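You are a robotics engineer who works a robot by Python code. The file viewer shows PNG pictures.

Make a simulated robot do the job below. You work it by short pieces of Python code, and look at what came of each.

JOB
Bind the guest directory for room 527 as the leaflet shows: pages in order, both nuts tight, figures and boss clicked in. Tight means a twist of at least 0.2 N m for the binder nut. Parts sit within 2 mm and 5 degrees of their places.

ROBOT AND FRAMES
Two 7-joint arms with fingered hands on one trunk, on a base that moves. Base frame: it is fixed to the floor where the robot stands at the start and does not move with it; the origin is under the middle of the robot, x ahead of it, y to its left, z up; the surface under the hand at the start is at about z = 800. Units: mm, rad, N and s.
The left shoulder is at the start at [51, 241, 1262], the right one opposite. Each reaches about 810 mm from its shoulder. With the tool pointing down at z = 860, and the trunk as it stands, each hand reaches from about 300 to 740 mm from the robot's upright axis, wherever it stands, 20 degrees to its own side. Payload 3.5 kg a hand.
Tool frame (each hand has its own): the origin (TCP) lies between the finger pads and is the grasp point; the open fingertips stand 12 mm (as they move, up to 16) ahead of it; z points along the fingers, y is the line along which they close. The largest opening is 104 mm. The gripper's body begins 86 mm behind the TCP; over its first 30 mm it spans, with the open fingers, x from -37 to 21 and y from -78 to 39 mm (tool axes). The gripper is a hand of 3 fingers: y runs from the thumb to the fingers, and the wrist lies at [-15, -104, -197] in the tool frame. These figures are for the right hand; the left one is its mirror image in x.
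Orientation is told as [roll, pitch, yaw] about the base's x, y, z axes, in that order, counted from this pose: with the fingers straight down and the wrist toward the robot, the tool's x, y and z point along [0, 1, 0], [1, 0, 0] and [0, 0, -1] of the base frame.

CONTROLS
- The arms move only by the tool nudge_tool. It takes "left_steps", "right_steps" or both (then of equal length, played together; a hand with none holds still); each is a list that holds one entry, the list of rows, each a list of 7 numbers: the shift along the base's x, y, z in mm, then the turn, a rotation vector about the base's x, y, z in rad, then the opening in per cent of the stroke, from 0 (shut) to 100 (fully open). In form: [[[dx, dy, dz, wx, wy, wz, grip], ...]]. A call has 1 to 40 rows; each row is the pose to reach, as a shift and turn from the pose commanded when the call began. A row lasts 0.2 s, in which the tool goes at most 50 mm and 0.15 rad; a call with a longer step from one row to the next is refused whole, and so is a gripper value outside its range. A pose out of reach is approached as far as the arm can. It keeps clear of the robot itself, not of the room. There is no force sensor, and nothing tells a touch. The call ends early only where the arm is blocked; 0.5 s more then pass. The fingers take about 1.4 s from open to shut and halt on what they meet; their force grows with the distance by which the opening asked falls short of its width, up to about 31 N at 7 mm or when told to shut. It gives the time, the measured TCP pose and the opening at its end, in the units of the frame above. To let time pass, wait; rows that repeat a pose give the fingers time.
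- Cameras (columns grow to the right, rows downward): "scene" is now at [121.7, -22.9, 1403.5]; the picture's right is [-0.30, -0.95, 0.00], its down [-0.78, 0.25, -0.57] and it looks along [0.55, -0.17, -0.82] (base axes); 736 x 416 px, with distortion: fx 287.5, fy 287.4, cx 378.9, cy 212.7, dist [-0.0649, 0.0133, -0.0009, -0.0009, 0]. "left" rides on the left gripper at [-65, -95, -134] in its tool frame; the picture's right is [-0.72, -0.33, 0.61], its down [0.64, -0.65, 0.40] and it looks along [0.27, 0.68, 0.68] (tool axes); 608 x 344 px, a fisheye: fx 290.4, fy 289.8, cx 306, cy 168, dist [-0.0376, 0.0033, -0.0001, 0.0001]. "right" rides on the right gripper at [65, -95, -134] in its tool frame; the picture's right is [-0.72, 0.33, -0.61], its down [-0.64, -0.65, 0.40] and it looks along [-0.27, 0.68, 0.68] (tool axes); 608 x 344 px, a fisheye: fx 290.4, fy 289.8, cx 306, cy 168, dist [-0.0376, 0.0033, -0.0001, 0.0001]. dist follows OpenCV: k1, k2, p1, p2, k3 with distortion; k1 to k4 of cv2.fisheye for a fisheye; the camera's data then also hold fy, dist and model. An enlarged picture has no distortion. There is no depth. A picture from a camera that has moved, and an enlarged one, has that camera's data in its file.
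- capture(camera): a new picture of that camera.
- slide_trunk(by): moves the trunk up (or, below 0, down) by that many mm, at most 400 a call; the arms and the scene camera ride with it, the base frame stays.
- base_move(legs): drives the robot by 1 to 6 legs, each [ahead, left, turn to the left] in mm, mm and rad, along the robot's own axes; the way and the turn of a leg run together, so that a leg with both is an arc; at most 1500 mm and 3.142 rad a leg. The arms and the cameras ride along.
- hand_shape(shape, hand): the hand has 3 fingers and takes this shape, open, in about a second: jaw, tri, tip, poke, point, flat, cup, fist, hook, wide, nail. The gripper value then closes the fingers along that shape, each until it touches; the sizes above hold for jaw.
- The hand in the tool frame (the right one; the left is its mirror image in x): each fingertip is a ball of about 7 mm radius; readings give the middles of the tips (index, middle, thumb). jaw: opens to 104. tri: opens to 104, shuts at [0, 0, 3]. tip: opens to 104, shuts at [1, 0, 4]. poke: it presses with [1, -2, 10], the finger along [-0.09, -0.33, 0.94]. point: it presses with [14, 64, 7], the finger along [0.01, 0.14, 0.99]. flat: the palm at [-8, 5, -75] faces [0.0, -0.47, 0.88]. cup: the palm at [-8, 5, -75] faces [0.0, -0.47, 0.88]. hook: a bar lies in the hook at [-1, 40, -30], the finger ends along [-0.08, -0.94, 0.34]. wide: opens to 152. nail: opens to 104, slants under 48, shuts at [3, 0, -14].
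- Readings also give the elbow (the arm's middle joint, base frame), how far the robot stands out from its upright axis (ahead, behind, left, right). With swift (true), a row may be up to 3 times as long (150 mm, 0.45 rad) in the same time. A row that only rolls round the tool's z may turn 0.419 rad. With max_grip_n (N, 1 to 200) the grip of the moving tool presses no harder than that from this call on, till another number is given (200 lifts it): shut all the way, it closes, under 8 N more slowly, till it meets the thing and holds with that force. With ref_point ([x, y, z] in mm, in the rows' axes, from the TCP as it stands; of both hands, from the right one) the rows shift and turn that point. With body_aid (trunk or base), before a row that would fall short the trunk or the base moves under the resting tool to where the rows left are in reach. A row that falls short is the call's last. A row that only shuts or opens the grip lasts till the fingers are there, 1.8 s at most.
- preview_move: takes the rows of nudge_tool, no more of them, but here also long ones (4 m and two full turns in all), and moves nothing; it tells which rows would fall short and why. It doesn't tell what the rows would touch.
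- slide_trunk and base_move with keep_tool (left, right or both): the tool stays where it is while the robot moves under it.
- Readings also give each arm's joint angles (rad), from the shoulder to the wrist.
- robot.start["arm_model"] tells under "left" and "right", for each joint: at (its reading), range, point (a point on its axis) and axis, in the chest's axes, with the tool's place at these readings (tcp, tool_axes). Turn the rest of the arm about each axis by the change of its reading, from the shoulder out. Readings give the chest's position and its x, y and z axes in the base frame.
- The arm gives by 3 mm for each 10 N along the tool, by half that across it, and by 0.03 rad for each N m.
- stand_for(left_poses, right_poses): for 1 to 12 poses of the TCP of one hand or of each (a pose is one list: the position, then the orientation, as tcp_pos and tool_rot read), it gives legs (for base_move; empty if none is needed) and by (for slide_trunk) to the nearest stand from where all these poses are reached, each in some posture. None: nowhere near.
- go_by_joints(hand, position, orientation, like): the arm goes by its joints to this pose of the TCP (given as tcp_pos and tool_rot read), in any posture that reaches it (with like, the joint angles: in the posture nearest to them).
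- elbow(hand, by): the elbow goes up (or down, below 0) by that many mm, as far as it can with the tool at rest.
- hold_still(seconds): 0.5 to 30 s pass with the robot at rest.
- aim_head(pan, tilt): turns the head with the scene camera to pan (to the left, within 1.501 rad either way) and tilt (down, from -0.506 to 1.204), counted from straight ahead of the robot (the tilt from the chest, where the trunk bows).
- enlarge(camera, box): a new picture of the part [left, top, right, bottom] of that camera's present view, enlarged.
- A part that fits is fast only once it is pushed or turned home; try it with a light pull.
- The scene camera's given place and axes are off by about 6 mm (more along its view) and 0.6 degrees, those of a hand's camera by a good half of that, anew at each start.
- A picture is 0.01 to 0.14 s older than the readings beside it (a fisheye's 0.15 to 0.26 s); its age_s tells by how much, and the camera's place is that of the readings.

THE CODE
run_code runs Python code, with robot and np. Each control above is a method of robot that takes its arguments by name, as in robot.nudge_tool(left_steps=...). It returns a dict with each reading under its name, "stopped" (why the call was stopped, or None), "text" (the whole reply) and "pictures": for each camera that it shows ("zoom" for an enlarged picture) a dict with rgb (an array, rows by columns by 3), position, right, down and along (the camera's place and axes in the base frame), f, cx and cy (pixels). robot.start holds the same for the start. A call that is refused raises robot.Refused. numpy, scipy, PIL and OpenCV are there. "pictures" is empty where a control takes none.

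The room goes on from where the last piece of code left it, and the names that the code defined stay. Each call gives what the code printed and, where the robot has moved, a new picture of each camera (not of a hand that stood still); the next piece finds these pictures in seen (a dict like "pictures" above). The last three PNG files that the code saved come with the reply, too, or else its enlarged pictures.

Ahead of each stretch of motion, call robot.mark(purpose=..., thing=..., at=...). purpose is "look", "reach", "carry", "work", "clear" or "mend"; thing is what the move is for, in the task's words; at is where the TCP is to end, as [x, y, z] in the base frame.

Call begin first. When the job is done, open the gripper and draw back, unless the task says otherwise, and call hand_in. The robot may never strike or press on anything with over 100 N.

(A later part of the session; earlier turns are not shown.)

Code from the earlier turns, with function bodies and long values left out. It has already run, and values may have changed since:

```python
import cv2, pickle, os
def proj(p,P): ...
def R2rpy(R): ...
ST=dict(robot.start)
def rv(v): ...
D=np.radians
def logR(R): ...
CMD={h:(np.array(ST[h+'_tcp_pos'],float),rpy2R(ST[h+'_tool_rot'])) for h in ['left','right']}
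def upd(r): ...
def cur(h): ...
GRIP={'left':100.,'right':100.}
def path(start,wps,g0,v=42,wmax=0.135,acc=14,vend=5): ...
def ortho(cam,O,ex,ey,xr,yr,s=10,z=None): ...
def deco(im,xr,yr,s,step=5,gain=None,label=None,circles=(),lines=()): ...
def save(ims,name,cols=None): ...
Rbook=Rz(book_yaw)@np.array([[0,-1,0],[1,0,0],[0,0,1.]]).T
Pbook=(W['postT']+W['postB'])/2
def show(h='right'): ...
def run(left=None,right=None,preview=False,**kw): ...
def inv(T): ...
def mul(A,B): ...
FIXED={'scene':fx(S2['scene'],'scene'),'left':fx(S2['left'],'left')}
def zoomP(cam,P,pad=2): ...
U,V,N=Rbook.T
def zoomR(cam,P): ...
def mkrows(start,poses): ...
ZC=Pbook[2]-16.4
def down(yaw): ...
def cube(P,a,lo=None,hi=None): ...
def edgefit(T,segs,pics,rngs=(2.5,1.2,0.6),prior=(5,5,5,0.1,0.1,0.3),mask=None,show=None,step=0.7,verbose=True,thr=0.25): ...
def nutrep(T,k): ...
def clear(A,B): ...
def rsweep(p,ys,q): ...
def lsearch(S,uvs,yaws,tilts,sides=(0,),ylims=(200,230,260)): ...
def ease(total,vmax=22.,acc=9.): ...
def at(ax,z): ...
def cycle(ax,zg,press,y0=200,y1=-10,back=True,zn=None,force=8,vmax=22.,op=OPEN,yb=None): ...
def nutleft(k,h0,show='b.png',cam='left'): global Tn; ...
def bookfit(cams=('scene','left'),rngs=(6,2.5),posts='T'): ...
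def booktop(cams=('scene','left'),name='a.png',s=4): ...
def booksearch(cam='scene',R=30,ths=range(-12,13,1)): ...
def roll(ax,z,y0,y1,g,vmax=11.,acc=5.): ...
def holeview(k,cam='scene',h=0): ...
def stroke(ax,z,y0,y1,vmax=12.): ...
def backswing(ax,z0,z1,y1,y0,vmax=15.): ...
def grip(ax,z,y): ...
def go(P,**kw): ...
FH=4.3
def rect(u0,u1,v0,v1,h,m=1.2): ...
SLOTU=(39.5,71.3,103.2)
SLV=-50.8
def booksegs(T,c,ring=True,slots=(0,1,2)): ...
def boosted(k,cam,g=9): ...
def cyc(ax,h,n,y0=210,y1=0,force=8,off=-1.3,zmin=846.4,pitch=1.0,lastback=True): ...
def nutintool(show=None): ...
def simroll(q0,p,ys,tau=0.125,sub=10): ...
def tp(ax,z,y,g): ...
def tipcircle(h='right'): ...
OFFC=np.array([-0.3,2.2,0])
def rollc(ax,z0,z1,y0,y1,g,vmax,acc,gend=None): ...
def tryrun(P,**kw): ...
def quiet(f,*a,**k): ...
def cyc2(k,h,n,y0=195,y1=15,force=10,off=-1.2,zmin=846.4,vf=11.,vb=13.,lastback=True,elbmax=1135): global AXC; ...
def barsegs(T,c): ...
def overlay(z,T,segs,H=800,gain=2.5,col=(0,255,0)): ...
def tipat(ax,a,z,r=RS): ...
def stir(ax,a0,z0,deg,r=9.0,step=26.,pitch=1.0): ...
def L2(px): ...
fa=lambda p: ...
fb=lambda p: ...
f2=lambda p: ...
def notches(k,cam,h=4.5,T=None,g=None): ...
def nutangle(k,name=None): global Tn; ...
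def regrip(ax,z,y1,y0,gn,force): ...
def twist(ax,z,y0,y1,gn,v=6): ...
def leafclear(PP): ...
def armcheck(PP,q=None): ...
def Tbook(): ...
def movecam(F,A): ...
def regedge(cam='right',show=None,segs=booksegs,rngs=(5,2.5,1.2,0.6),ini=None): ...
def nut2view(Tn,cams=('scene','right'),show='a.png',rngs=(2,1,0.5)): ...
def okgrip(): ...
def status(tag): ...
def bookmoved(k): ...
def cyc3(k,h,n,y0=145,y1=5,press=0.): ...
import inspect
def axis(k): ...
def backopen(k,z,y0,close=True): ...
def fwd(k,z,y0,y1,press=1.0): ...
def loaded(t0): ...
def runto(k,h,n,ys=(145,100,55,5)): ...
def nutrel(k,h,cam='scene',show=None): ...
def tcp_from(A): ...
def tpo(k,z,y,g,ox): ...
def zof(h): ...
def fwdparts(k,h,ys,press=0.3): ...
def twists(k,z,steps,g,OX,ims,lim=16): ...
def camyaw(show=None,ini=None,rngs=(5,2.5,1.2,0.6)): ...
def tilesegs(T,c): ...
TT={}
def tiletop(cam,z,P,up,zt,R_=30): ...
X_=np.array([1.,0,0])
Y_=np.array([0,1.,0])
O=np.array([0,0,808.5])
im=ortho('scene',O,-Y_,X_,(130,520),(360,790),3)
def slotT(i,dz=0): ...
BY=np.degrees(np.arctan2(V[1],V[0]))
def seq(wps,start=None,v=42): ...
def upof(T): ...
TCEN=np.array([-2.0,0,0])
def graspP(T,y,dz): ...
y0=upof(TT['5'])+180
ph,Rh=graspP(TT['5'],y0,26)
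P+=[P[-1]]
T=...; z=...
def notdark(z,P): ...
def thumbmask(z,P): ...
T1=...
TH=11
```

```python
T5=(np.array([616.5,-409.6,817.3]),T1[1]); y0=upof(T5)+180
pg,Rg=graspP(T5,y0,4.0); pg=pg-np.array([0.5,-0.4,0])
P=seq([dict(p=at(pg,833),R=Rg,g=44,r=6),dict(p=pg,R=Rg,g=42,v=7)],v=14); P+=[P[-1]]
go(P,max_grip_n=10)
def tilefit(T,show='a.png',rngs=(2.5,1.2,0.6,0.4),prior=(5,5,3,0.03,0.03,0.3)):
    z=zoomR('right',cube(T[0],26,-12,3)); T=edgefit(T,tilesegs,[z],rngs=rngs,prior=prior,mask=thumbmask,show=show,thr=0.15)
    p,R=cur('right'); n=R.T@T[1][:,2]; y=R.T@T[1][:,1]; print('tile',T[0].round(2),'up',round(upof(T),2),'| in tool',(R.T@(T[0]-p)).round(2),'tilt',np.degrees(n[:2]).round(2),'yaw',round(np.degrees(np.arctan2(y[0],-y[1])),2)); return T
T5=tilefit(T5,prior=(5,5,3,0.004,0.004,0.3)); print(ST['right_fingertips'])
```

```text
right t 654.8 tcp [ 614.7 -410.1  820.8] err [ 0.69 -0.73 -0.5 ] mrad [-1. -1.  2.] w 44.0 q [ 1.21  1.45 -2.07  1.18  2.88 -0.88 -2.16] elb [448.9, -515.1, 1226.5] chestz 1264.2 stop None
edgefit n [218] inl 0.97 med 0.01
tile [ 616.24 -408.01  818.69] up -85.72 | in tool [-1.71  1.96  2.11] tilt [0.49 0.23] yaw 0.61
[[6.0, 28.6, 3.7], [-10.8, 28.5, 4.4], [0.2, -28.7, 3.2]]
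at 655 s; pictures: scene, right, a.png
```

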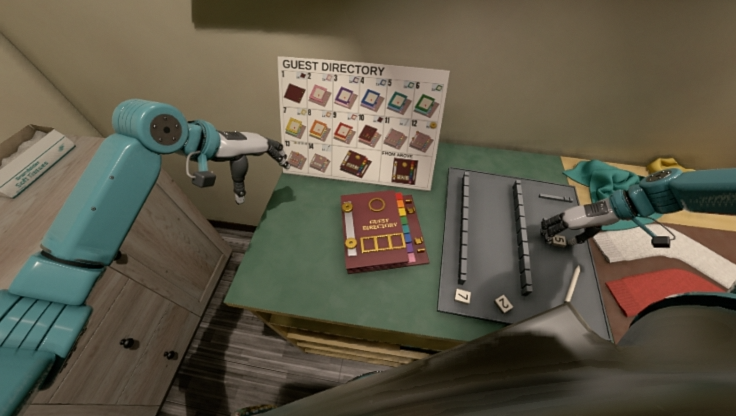

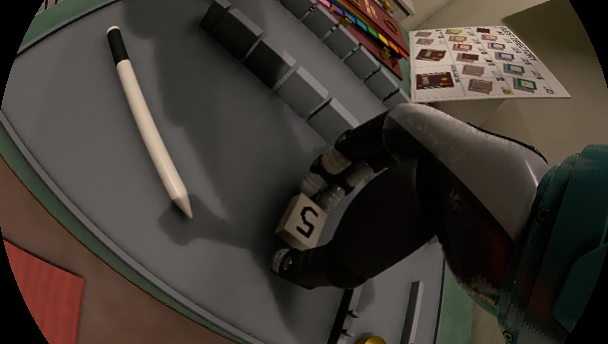

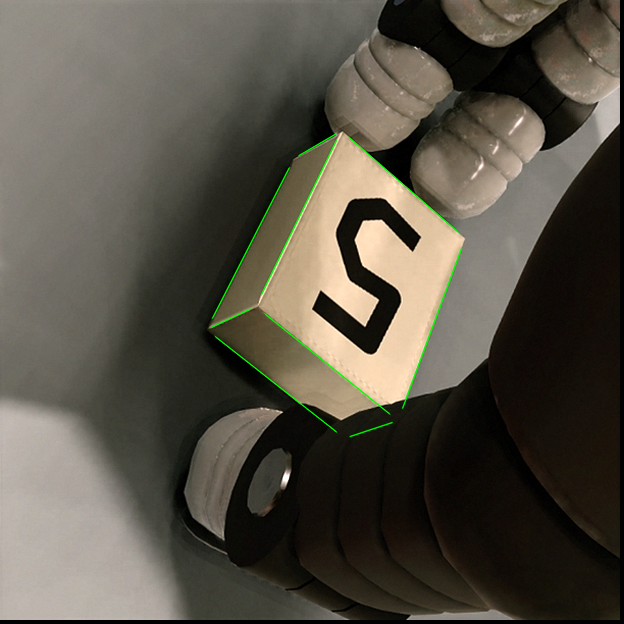

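```python
pa,Ra=CMD['right']; pa=pa+Ra[:,1]*1.0
quiet(go,[(pa,Ra,30)]+[(pa,Ra,22)]*3,max_grip_n=10); status('grip'); print(ST['right_fingertips'])
T5=tilefit(T5)
```

```text
grip t 656.5 w 27.8 centre [-2.   0.8] thumb x 0.5 yaw err 2 elb z 1226.5 err [1.6 0.1 0. ]
[[6.3, 20.2, 3.7], [-10.8, 20.0, 3.8], [0.5, -20.2, 1.6]]
edgefit n [159] inl 0.95 med 0.01
tile [ 616.1  -408.48  820.88] up -84.53 | in tool [-0.58 -0.23  0.42] tilt [0.11 1.32] yaw -0.59
at 657 s; pictures: scene, right, a.png
```

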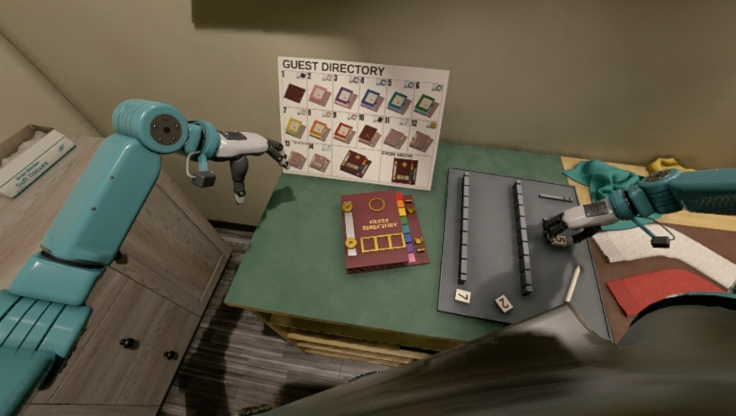

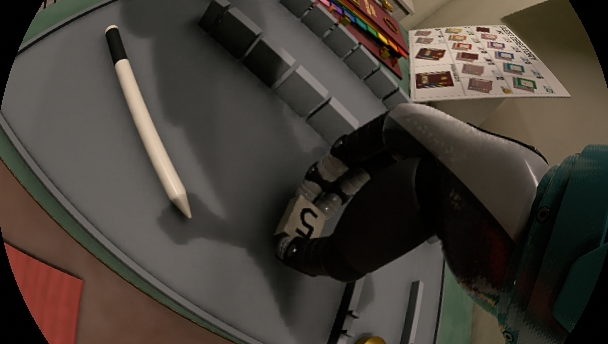

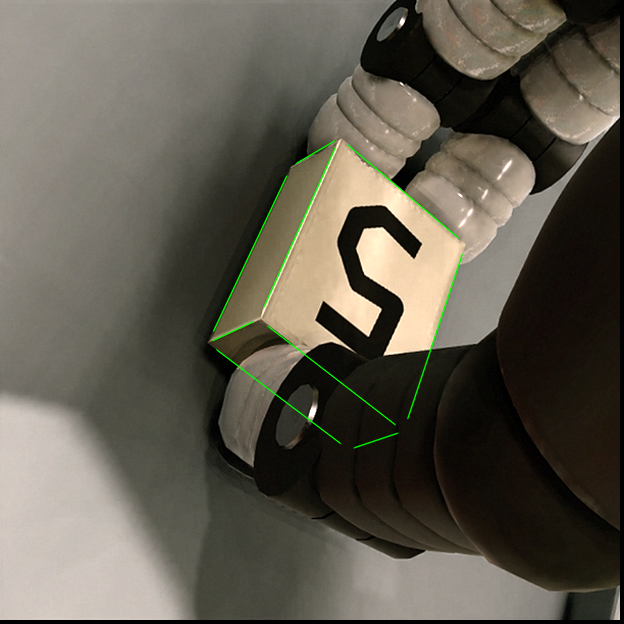

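```python
def held(T): return mul(inv(cur('right')),T)
def toolat(Tgoal,G): return mul(Tgoal,inv(G))
G5=held(T5); G5=(np.array([-0.9,0.2,1.2]),G5[1])
S=slotT(0,4.3+7+0.5); S=(S[0]+OFFC,S[1]); ph,Rh=toolat(S,G5); yh=np.degrees(R2rpy(Rh)[2])%360; Rh=down(yh); print(ph,yh)
pa=CMD['right'][0]; ya=np.degrees(R2rpy(CMD['right'][1])[2])
P=seq([dict(p=at(pa,836),v=8),dict(p=at(pa,890),R=down(ya+4),r=35),dict(p=at(ph,890),R=Rh,r=28),dict(p=ph,R=Rh,v=14)],v=38); 
P=path(CMD['right'],[dict(p=at(pa,838),v=9,r=8),dict(p=at(pa,892),R=down(ya+4),r=30),dict(p=at(ph,892),R=Rh,r=28),dict(p=ph,R=Rh,v=14)],22,v=38); P+=[P[-1]]
armcheck(P)
if run(right=mkrows(CMD['right'],P),preview=True):
    robot.mark(purpose='carry',thing='figure 5',at=[float(x) for x in ph-[0,0,10]])
    go(P)
    T5=tilefit(mul(cur('right'),G5))
```

```text
[466.6   28.71 856.17] 203.33969207255947
left clear 94 leaflet 146 ik err 0.0 max joint speed 0.7 min|q6| 0.88 q end [ 1.39  0.2  -1.89  0.99  2.09 -1.5  -2.25] elbow [ 497. -161. 1175.]
21 rows; every row is in reach
right t 660.9 tcp [467.2  28.2 855.5] err [ 0.6  -0.51 -0.67] mrad [ 6. -3.  0.] w 26.6 q [ 1.36  0.21 -1.81  1.    2.02 -1.52 -2.23] elb [496.3, -164.5, 1168.2] chestz 1263.5 stop None
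edgefit n [153] inl 0.95 med 0.032
tile [467.66  30.54 854.75] up 23.97 | in tool [-1.97 -1.35  0.77] tilt [-0.12  1.41] yaw -0.62
at 661 s; pictures: scene, right, a.png
```

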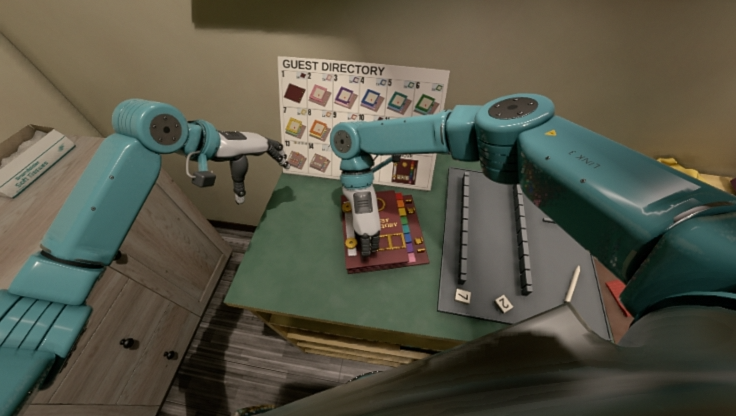

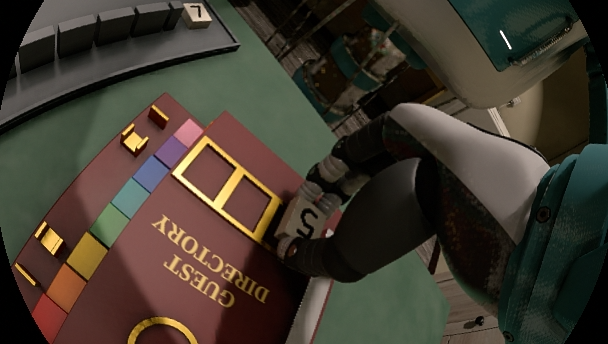

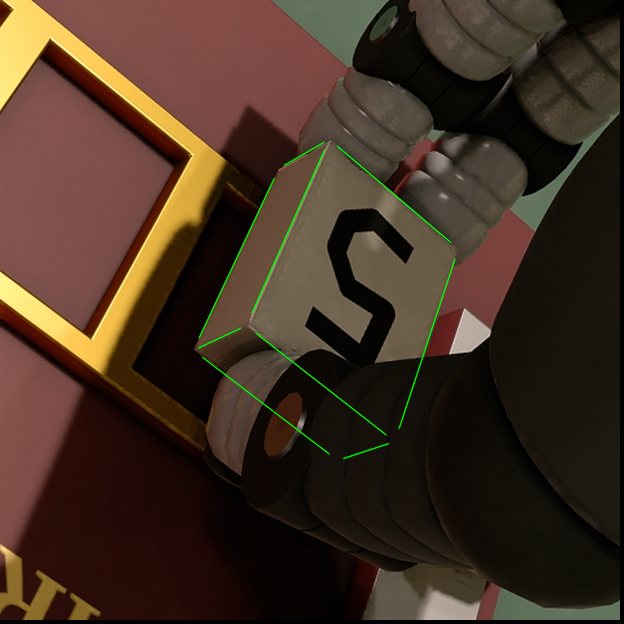

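```python
def frsegs(T,c): return booksegs(T,c,ring=False)
def occl(Tt,half=(12.6,15.6),H=11):
    """mask: hidden by the right hand's tips or by the held part"""
    def m(z,P):
        ok=thumbmask(z,P); o=(np.array(z['position'])-Tt[0])@Tt[1]; Q=(P-Tt[0])@Tt[1]
        lo=np.array([-half[0]-.7,-half[1]-.7,-H-.7]); hi=np.array([half[0]+.7,half[1]+.7,.7]); d=Q-o; t1=(lo-o)/d; t2=(hi-o)/d
        return ok&~((np.minimum(t1,t2).max(1)<np.maximum(t1,t2).min(1))&(np.minimum(t1,t2).max(1)<1))
    return m
def relpics(Tt,cams=('left','right'),segs=frsegs,region=((15,-75),(128,-25)),half=(12.6,15.6),ini=None):
    """pictures of the held part, each camera registered on the cover's own edges"""
    out=[];ims=[]
    for c in cams:
        if c=='right': FIXED.pop('right',None)
        zf=zoomP if c in FIXED else zoomR
        pts=[Pbook+Rbook@[a,b,-12] for a in (region[0][0],region[1][0]) for b in (region[0][1],region[1][1])]
        zb=zf(c,pts); off=(OFFC if ini is None else ini) if c=='right' else np.zeros(3)
        T0=(Pbook+off,Rbook.copy()); Tm=Tt if c=='right' else (Tt[0]-OFFC,Tt[1])
        Tb_,o=quiet(edgefit,T0,segs,[zb],rngs=(2.5,1.2,0.6,0.4) if c=='right' else (1.2,0.6,0.4),prior=(4,4,2,0.004,0.004,0.01) if c=='right' else (1,1,0.2,0.001,0.001,0.003),step=1.2,mask=occl(Tm,half),thr=0.15)
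        cen=np.array([np.mean([region[0][0],region[1][0]]),np.mean([region[0][1],region[1][1]]),-12]); d=(Tb_[0]+Tb_[1]@cen)-(Pbook+Rbook@cen)
        print(c,o.strip(),'cover seen at',d.round(2),np.degrees(logR(Tb_[1]@Rbook.T)).round(2)); ims.append(overlay(zb,Tb_,segs,480,1.6))
        A=mul((Pbook,Rbook),inv(Tb_)); out.append(movecam(zf(c,cube(Tm[0],26,-14,3)),A))
        if c=='right': Aright=A
    return out,ims,(Aright if 'right' in cams else None)
def handmask(A):
    Ai=inv(A)
    return lambda z,P: thumbmask(movecam(z,Ai),Ai[0]+P@Ai[1].T)
def vsslot(T,S):
    d=S[1].T@(T[0]-T[1][:,2]*TH-(S[0]-S[1][:,2]*TH)); w=np.degrees(logR(S[1].T@T[1])); print('bottom vs slot floor (u,v,z)',d.round(2),'rot(u,v,z)',w.round(2)); return d,w
zs,ims,A=relpics(T5); save(ims,'b.png',cols=1)
Tm=edgefit(mul(A,T5),tilesegs,zs,rngs=(2,1,0.5,0.35),prior=(4,4,4,0.03,0.03,0.1),mask=handmask(A),show='a.png',thr=0.15); vsslot(Tm,slotT(0));
```

```text
left edgefit n [290] inl 0.83 med 0.099 cover seen at [0.57 0.15 0.21] [-0.02 -0.01 -0.03]
right edgefit n [296] inl 0.9 med 0.059 cover seen at [ 0.1   1.75 -4.57] [ 2.76 -6.46  0.1 ]
edgefit n [126, 143] inl 0.84 med 0.04
bottom vs slot floor (u,v,z) [-0.95  3.42 15.91] rot(u,v,z) [-3.41  0.3  -1.01]
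at 661 s; pictures: b.png, a.png
```

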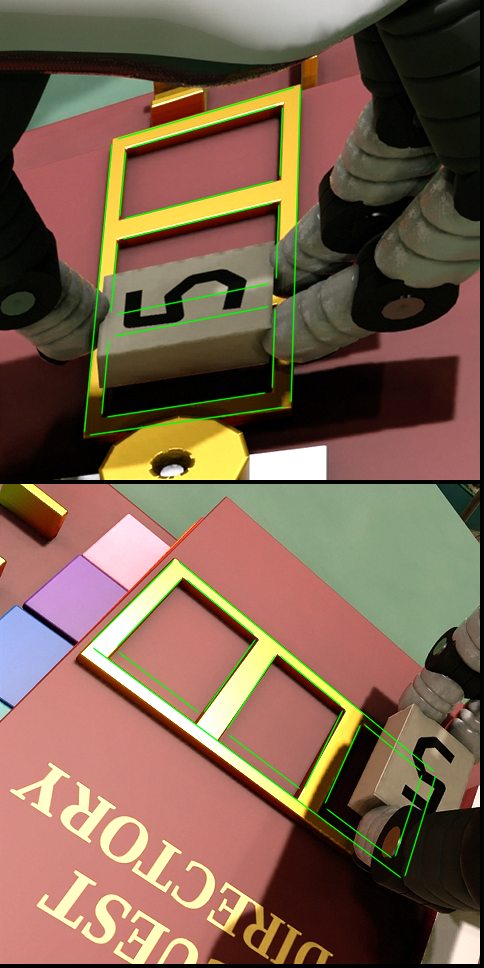

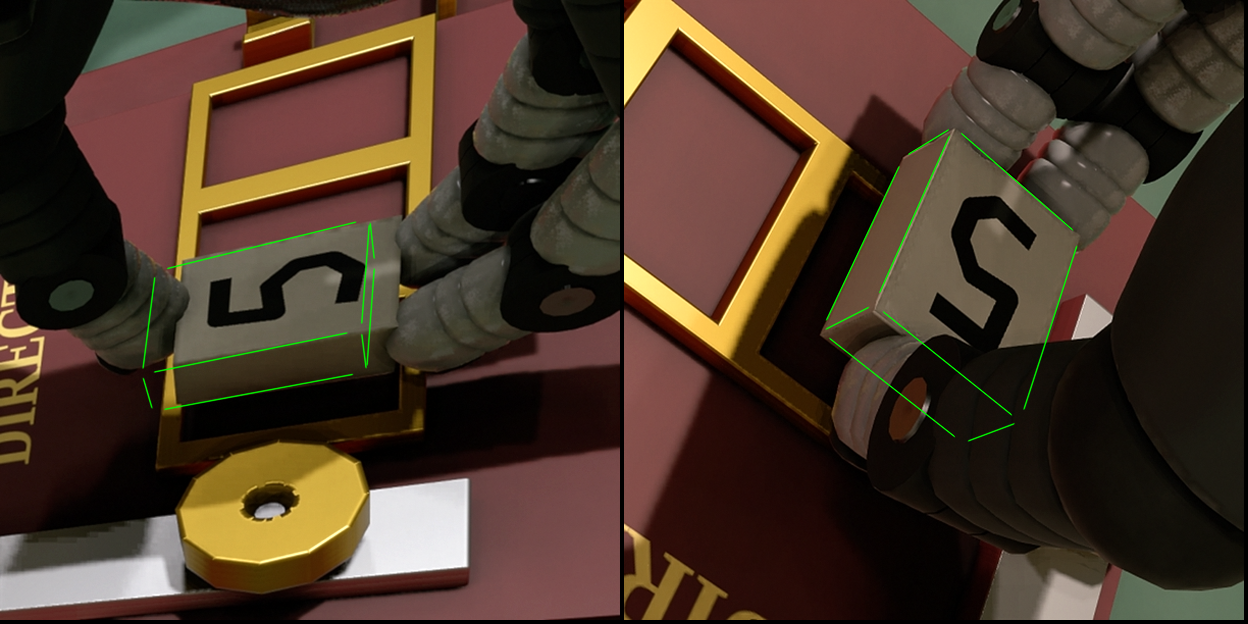

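```python
src=inspect.getsource(edgefit)
src=src.replace("def edgefit(","def edgefit2(")
src=src.replace("return np.r_[np.concatenate([((proj(z,T1[0]+M@T1[1].T)-q)*nn).sum(1)/sc/0.12 for z,M,q,nn,sc in obs if len(M)]),x/np.array(prior)*2]",
"r=np.concatenate([((proj(z,T1[0]+M@T1[1].T)-q)*nn).sum(1)/sc/0.12 for z,M,q,nn,sc in obs if len(M)]); F_.r=r; k=max(rng*2.0,1); return np.r_[np.sign(r)*k*np.sqrt(np.log1p((r/k)**2)),x/np.array(prior)*3]")
src=src.replace("s=least_squares(f,x0,loss='cauchy',f_scale=max(rng*2.0,1),x_scale=[1,1,1,.05,.05,.05]);","s=least_squares(f,x0,x_scale=[1,1,1,.05,.05,.05]); f(s.x);")
src=src.replace("res=s.fun[:-6]*0.12","res=F_.r*0.12")
class F_: pass
exec(src)
def goldsearch(z,T0,rng=7,ring=False):
    hh=ZC-848.58+FH; xr,yr=((5,138),(-86,-16)) if not ring else ((40,104),(25,89)); s=4
    im=ortho('right',T0[0]+T0[1][:,2]*hh,T0[1][:,0],T0[1][:,1],xr,yr,s,z).astype(np.float32)
    g=np.clip((im[...,1]-im[...,2]-0.1*im[...,0])/(im[...,0]+15),0,0.35)+((im[...,1]>200)*0.3)
    xs=np.arange(xr[0],xr[1],1/s)+.5/s; ys=np.arange(yr[1],yr[0],-1/s)-.5/s; Xx,Yy=np.meshgrid(xs,ys)
    if ring: rr=np.hypot(Xx-72,Yy-57.2); t=(rr>16.2)&(rr<20)
    else:
        t=(Xx>22.3)&(Xx<120.3)&(Yy>-69.5)&(Yy<-32.1)
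        for u in SLOTU: t&=~((abs(Xx-u)<12.45)&(abs(Yy-SLV)<15.5))
    m=rng*s; r=cv2.matchTemplate(g.astype(np.float32),t[m:-m,m:-m].astype(np.float32),cv2.TM_CCOEFF_NORMED); j,i=np.unravel_index(r.argmax(),r.shape)
    return (T0[0]+T0[1]@[(i-m)/s,-(j-m)/s,0],T0[1]),float(r.max())
def ringsegs(T,c): return booksegs(T,c)[16:]
def relpics(Tt,cams=('left','right'),ring=False,half=(12.6,15.6),segs=None):
    out=[];ims=[]; region=((15,-75),(128,-25)) if not ring else ((48,33),(96,81)); segs=segs or (ringsegs if ring else frsegs); Aright=None
    for c in cams:
        if c=='right': FIXED.pop('right',None)
        zf=zoomP if c in FIXED else zoomR
        pts=[Pbook+Rbook@[a,b,-12] for a in (region[0][0],region[1][0]) for b in (region[0][1],region[1][1])]
        zb=zf(c,pts); T0=(Pbook+(OFFC+[0,0,0.5] if c=='right' else 0),Rbook.copy()); Tm=Tt if c=='right' else (Tt[0]-OFFC,Tt[1]); sc=0
        if c=='right': T0,sc=goldsearch(zb,T0,ring=ring)
        Tb_,o=quiet(edgefit2,T0,segs,[zb],rngs=(1.0,0.6,0.4),prior=(2,2,1.0,0.003,0.003,0.006) if c=='right' else (1,1,0.1,0.0005,0.0005,0.002),step=1.2,mask=occl(Tm,half),thr=0.15)
        cen=np.array([np.mean([region[0][0],region[1][0]]),np.mean([region[0][1],region[1][1]]),-12]); d=(Tb_[0]+Tb_[1]@cen)-(Pbook+Rbook@cen)
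        print(c,round(sc,2),o.strip(),'cover seen at',d.round(2),np.degrees(logR(Tb_[1]@Rbook.T)).round(2)); ims.append(overlay(zb,Tb_,segs,480,1.3))
        A=mul((Pbook,Rbook),inv(Tb_)); out.append(movecam(zf(c,cube(Tm[0],26,-14,3)),A))
        if c=='right': Aright=A
    return out,ims,Aright
zs,ims,A=relpics(T5); save(ims,'b.png',cols=1)
Tm=edgefit2(mul(A,T5),tilesegs,zs,rngs=(2,1,0.5,0.35),prior=(4,4,4,0.05,0.05,0.1),mask=handmask(A),show='a.png',thr=0.15); vsslot(Tm,slotT(0));
```

```text
left 0 edgefit n [290] inl 0.81 med 0.096 cover seen at [ 0.64 -0.    0.03] [-0.01 -0.   -0.02]
right 0.71 edgefit n [352] inl 0.97 med 0.057 cover seen at [ 2.05  2.57 -4.09] [ 0.24 -0.11 -0.14]
edgefit n [130, 154] inl 0.95 med 0.03
bottom vs slot floor (u,v,z) [-0.77  0.16 15.98] rot(u,v,z) [ 1.85 -0.12  0.25]
at 661 s; pictures: b.png, a.png
```

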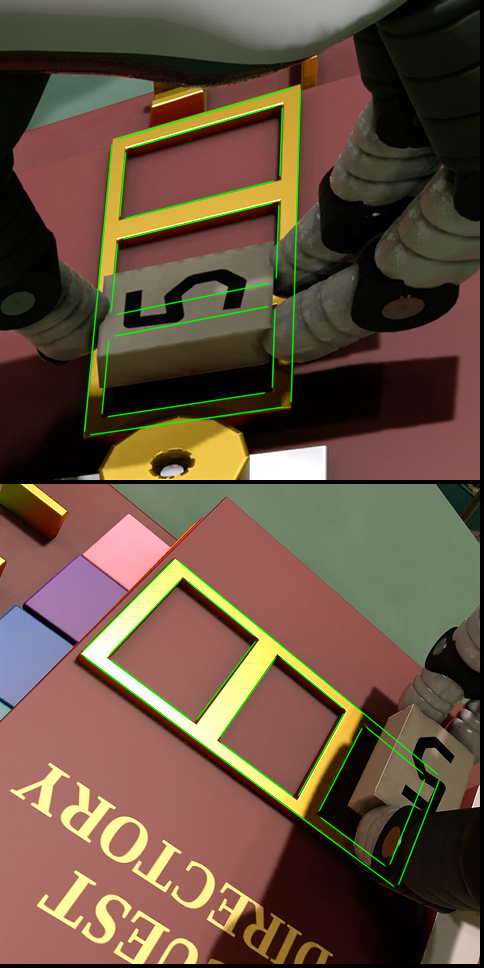

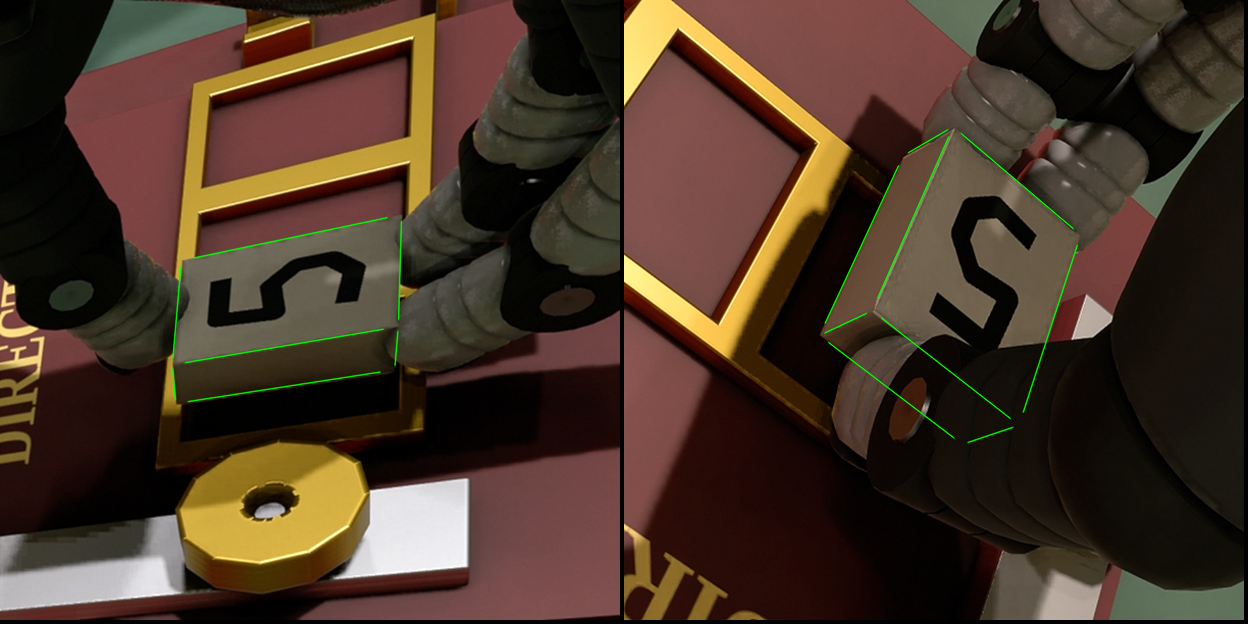

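```python
def nudge(d,n=None,rot=None,g=None,rest=1,vmax=6):
    pa,Ra=CMD['right']; d=np.array(d,float); n=n or max(int(np.ceil(np.linalg.norm(d)/vmax)),1); g=GRIP['right'] if g is None else g; rot=np.zeros(3) if rot is None else np.array(rot)
    s=np.arange(1,n+1)/n; s=1-(1-s)**1.5; sl=np.minimum(s*1.5,1)
    P=[(pa+d*[b,b,a],rv(rot*b)@Ra,g) for a,b in zip(s,sl)]; return go(P+[P[-1]]*rest)
def meastile(i,Tprev_tool,show='a.png'):
    Tt=mul(cur('right'),Tprev_tool); (zs,ims,A),o=quiet(relpics,Tt); print(o.strip())
    Tm=edgefit2(mul(A,Tt),tilesegs,zs,rngs=(2,1,0.5,0.35),prior=(4,4,4,0.05,0.05,0.1),mask=handmask(A),show=show,thr=0.15); d,w=vsslot(Tm,slotT(i)); return d,w,Tm
G5=held(T5)
nudge(U*0.77-V*0.16+[0,0,-10.2],rot=-(U*D(1.0)+N*D(0.25)))
d,w,Tm=meastile(0,G5)
```

```text
right t 661.6 tcp [466.2  27.4 847.5] err [-0.56 -0.54  1.53] mrad [0. 3. 2.] w 27.3 q [ 1.33  0.19 -1.81  0.93  2.03 -1.55 -2.27] elb [489.4, -161.0, 1159.9] chestz 1263.7 stop None
left 0 edgefit n [261] inl 0.76 med 0.099 cover seen at [ 1.08  0.41 -0.  ] [ 0.    0.   -0.01]
right 0.78 edgefit n [333] inl 0.86 med 0.054 cover seen at [1.67 1.05 1.35] [-0.01 -0.06 -0.18]
edgefit n [128, 119] inl 0.81 med 0.098
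bottom vs slot floor (u,v,z) [-1.17 -0.53 -0.09] rot(u,v,z) [-4.18  0.58  2.52]
at 662 s; pictures: scene, right, a.png
```

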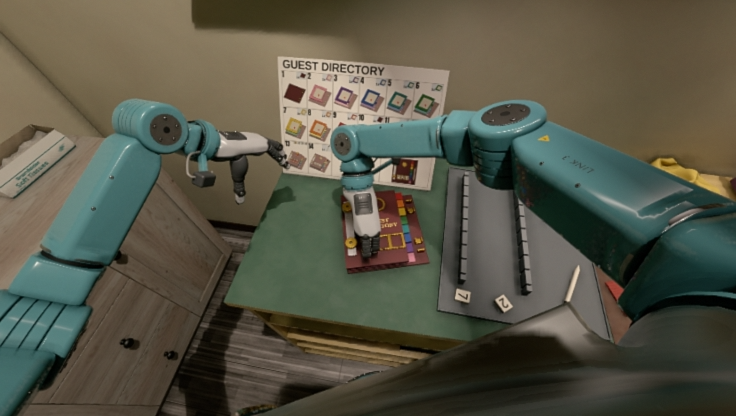

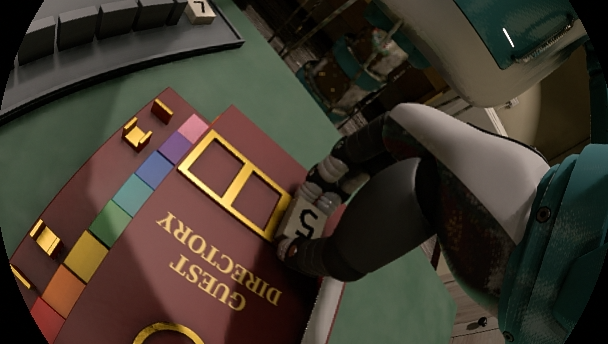

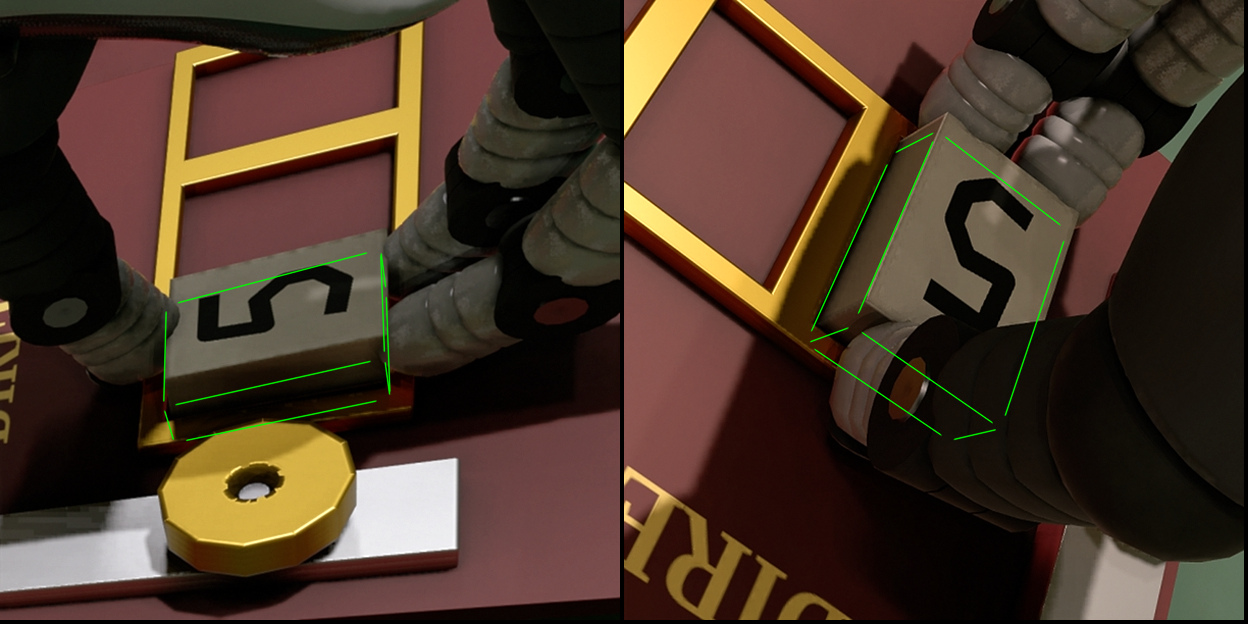

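```python
Tt=mul(cur('right'),G5); zs,ims,A=relpics(Tt); save(ims,'b.png',cols=1)
def multifit(zs,S,mask,segs=None,dzs=(1,3,5,7,9),R0_=None,show='a.png'):
    segs=segs or tilesegs; res=[]
    for dz in dzs:
        T0=(S[0]+[0,0,dz],S[1] if R0_ is None else R0_)
        T1,o=quiet(edgefit2,T0,segs,zs,rngs=(1.5,0.8,0.4),prior=(3,3,3,0.03,0.03,0.03),mask=mask,thr=0.15); sc=np.exp(-(F_.r*0.12/0.15)**2).sum(); res.append((sc,T1,o.strip())); print(dz,round(sc),o.strip(),(S[1].T@(T1[0]-S[0])).round(2))
    T1=max(res,key=lambda x:x[0])[1]
    return quiet(edgefit2,T1,segs,zs,rngs=(0.4,),prior=(3,3,3,0.05,0.05,0.05),mask=mask,thr=0.15,show=show)[0]
Tm=multifit(zs,slotT(0),handmask(A)); vsslot(Tm,slotT(0)); print(ST['right_fingertips'])
```

```text
left 0 edgefit n [261] inl 0.72 med 0.103 cover seen at [1.09 0.38 0.  ] [ 0.   -0.   -0.02]
right 0.78 edgefit n [333] inl 0.86 med 0.049 cover seen at [1.65 1.04 1.33] [-0.01 -0.05 -0.19]
1 226 edgefit n [172, 167] inl 0.83 med 0.051 [ 0.77 -0.25  4.15]
3 223 edgefit n [171, 168] inl 0.81 med 0.059 [ 0.78 -0.25  4.16]
5 222 edgefit n [171, 167] inl 0.81 med 0.053 [ 0.78 -0.25  4.17]
7 223 edgefit n [171, 167] inl 0.82 med 0.051 [ 0.77 -0.26  4.17]
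9 224 edgefit n [175, 168] inl 0.8 med 0.054 [ 0.77 -0.25  4.18]
bottom vs slot floor (u,v,z) [ 0.36 -0.6   4.17] rot(u,v,z) [-1.77  2.24  1.48]
[[6.0, 18.8, 4.1], [-11.1, 20.6, 2.8], [-1.1, -20.5, 2.8]]
at 662 s; pictures: b.png, a.png
```

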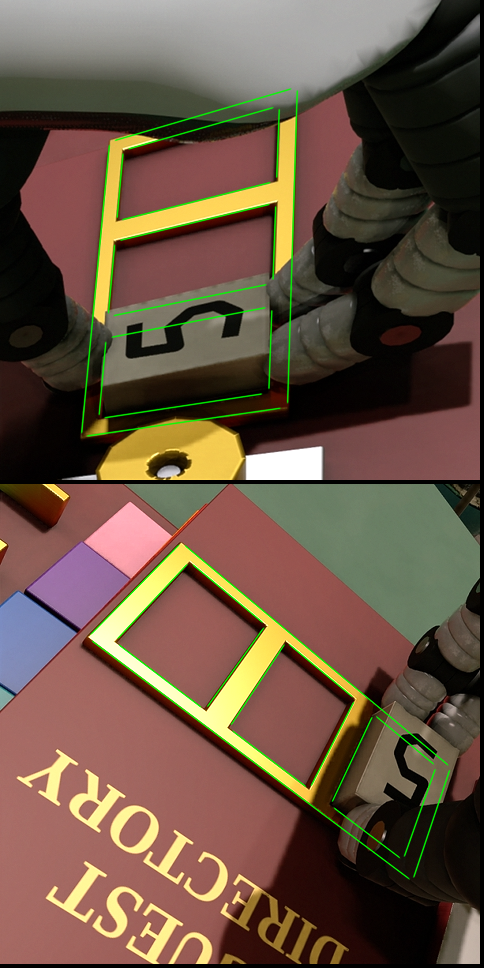

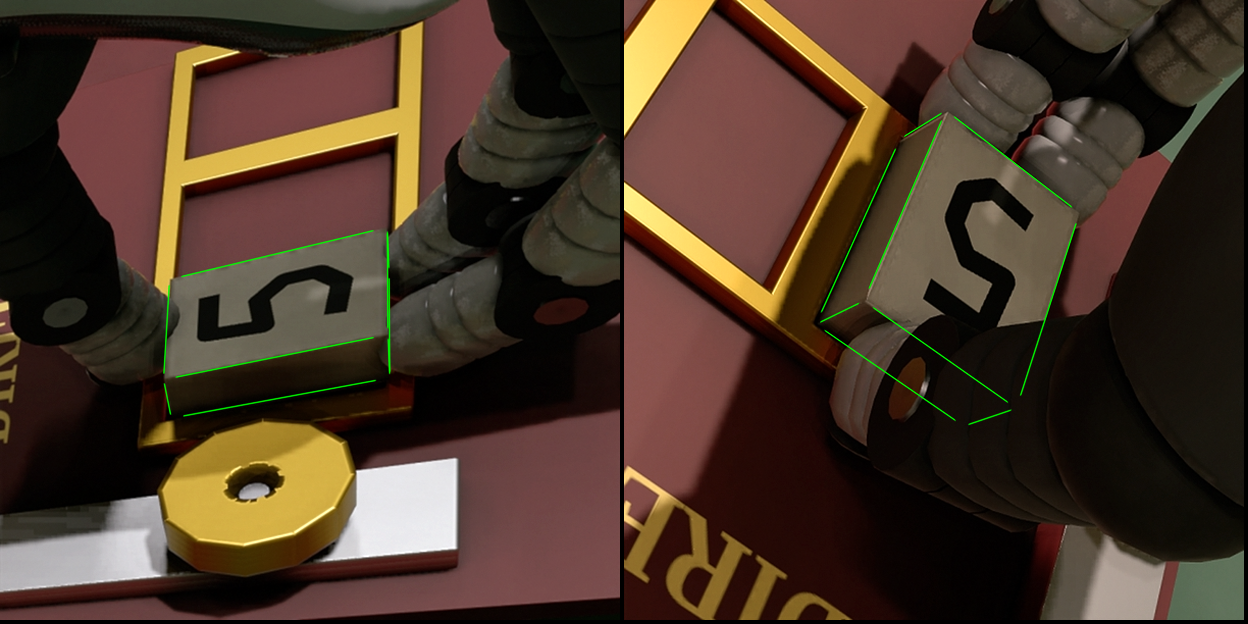

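```python
def settle(): upd(robot.hold_still(seconds=0.5))
def meastile(i,dzs=(2,5,8),show='a.png',G=None):
    Tt=mul(cur('right'),G5 if G is None else G); (zs,ims,A),o=quiet(relpics,Tt); print(o.strip())
    Tm,o=quiet(multifit,zs,slotT(i),handmask(A),dzs=dzs,show=show); print(o.strip().split('\n')[0]); d,w=vsslot(Tm,slotT(i)); return d,w,Tm
settle(); show(); d,w,Tm=meastile(0)
```

```text
right t 662.1 tcp [466.2  27.4 847.5] err [-0.56 -0.54  1.53] mrad [2. 7. 1.] w 27.3 q [ 1.33  0.19 -1.81  0.93  2.03 -1.55 -2.27] elb [489.9, -162.1, 1159.6] chestz 1263.6 stop None
left 0 edgefit n [265] inl 0.7 med 0.106 cover seen at [1.15 0.22 0.01] [0. 0. 0.]
right 0.78 edgefit n [334] inl 0.9 med 0.051 cover seen at [2.88 1.78 0.89] [ 0.04 -0.03 -0.1 ]
2 226 edgefit n [199, 162] inl 0.8 med 0.07 [ 0.55 -0.    4.26]
bottom vs slot floor (u,v,z) [ 0.09 -0.35  4.28] rot(u,v,z) [-1.76  2.44  1.22]
at 662 s; pictures: scene, a.png
```

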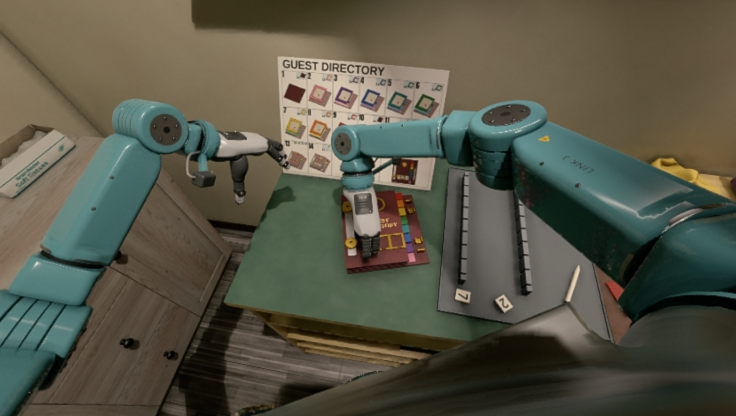

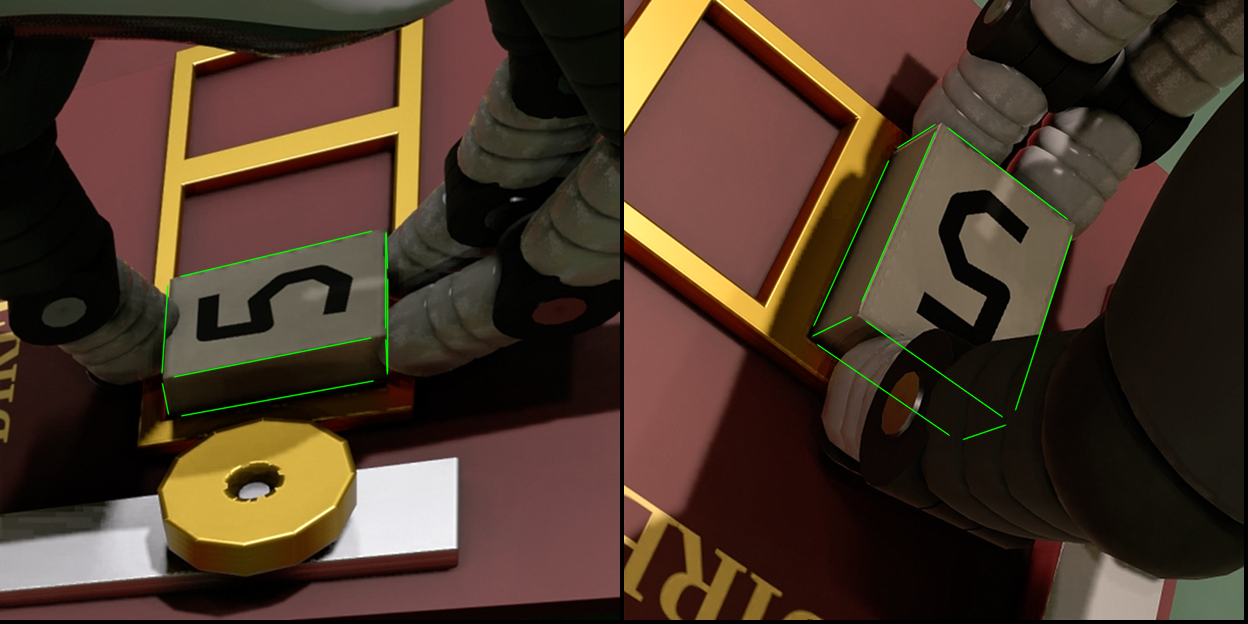

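```python
nudge(V*0.8,n=2,rot=-N*D(1.3),rest=2)
d,w,Tm=meastile(0,dzs=(1,3))
```

```text
right t 663.0 tcp [467.6  27.3 849. ] err [ 0.11 -0.96  3.03] mrad [3. 4. 6.] w 27.5 q [ 1.33  0.2  -1.8   0.93  2.03 -1.54 -2.26] elb [490.6, -160.0, 1157.9] chestz 1263.0 stop None
left 0 edgefit n [257] inl 0.72 med 0.102 cover seen at [1.05 0.31 0.  ] [ 0.    0.   -0.02]
right 0.78 edgefit n [332] inl 0.86 med 0.048 cover seen at [2.04 0.99 2.19] [ 0.   -0.09 -0.02]
1 231 edgefit n [170, 164] inl 0.87 med 0.057 [0.71 0.56 4.16]
bottom vs slot floor (u,v,z) [0.35 0.22 4.18] rot(u,v,z) [-1.79  1.92  0.64]
at 663 s; pictures: scene, a.png
```

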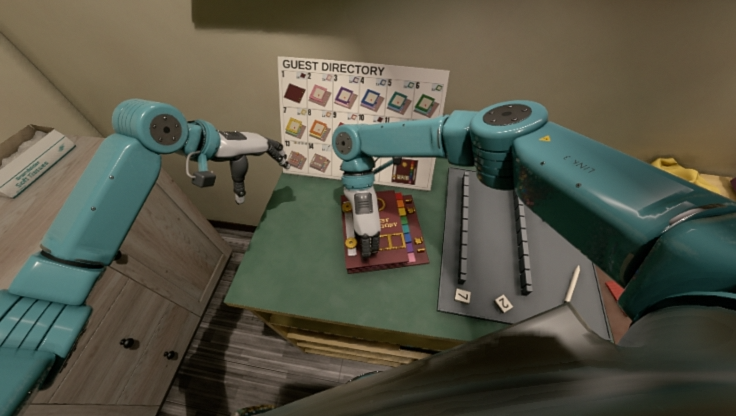

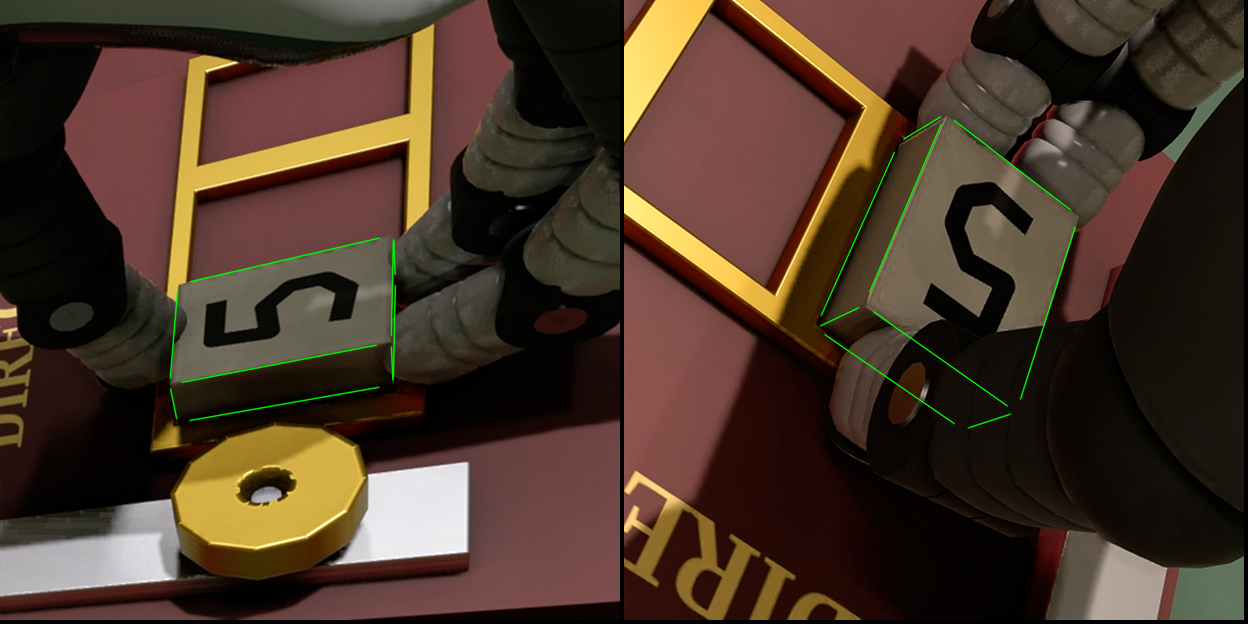

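```python
S=slotT(0); ims=[]
for c in ('left','right','scene'):
    zf=zoomP if c in FIXED else zoomR
    z=zf(c,cube(S[0]+(OFFC if c=='right' else 0),24,-9,6)); im=z['rgb'].astype(float); im=(np.clip(im/255*1.8,0,1)**0.7*255).astype(np.uint8); k=min(760/im.shape[0],950/im.shape[1]); ims.append(cv2.resize(im,None,fx=k,fy=k,interpolation=cv2.INTER_CUBIC))
save(ims,'a.png',cols=2); print(ST['right_fingertips'])
```

```text
[[6.0, 18.8, 4.1], [-11.1, 20.6, 2.8], [-1.1, -20.5, 2.8]]
at 663 s; pictures: a.png
```

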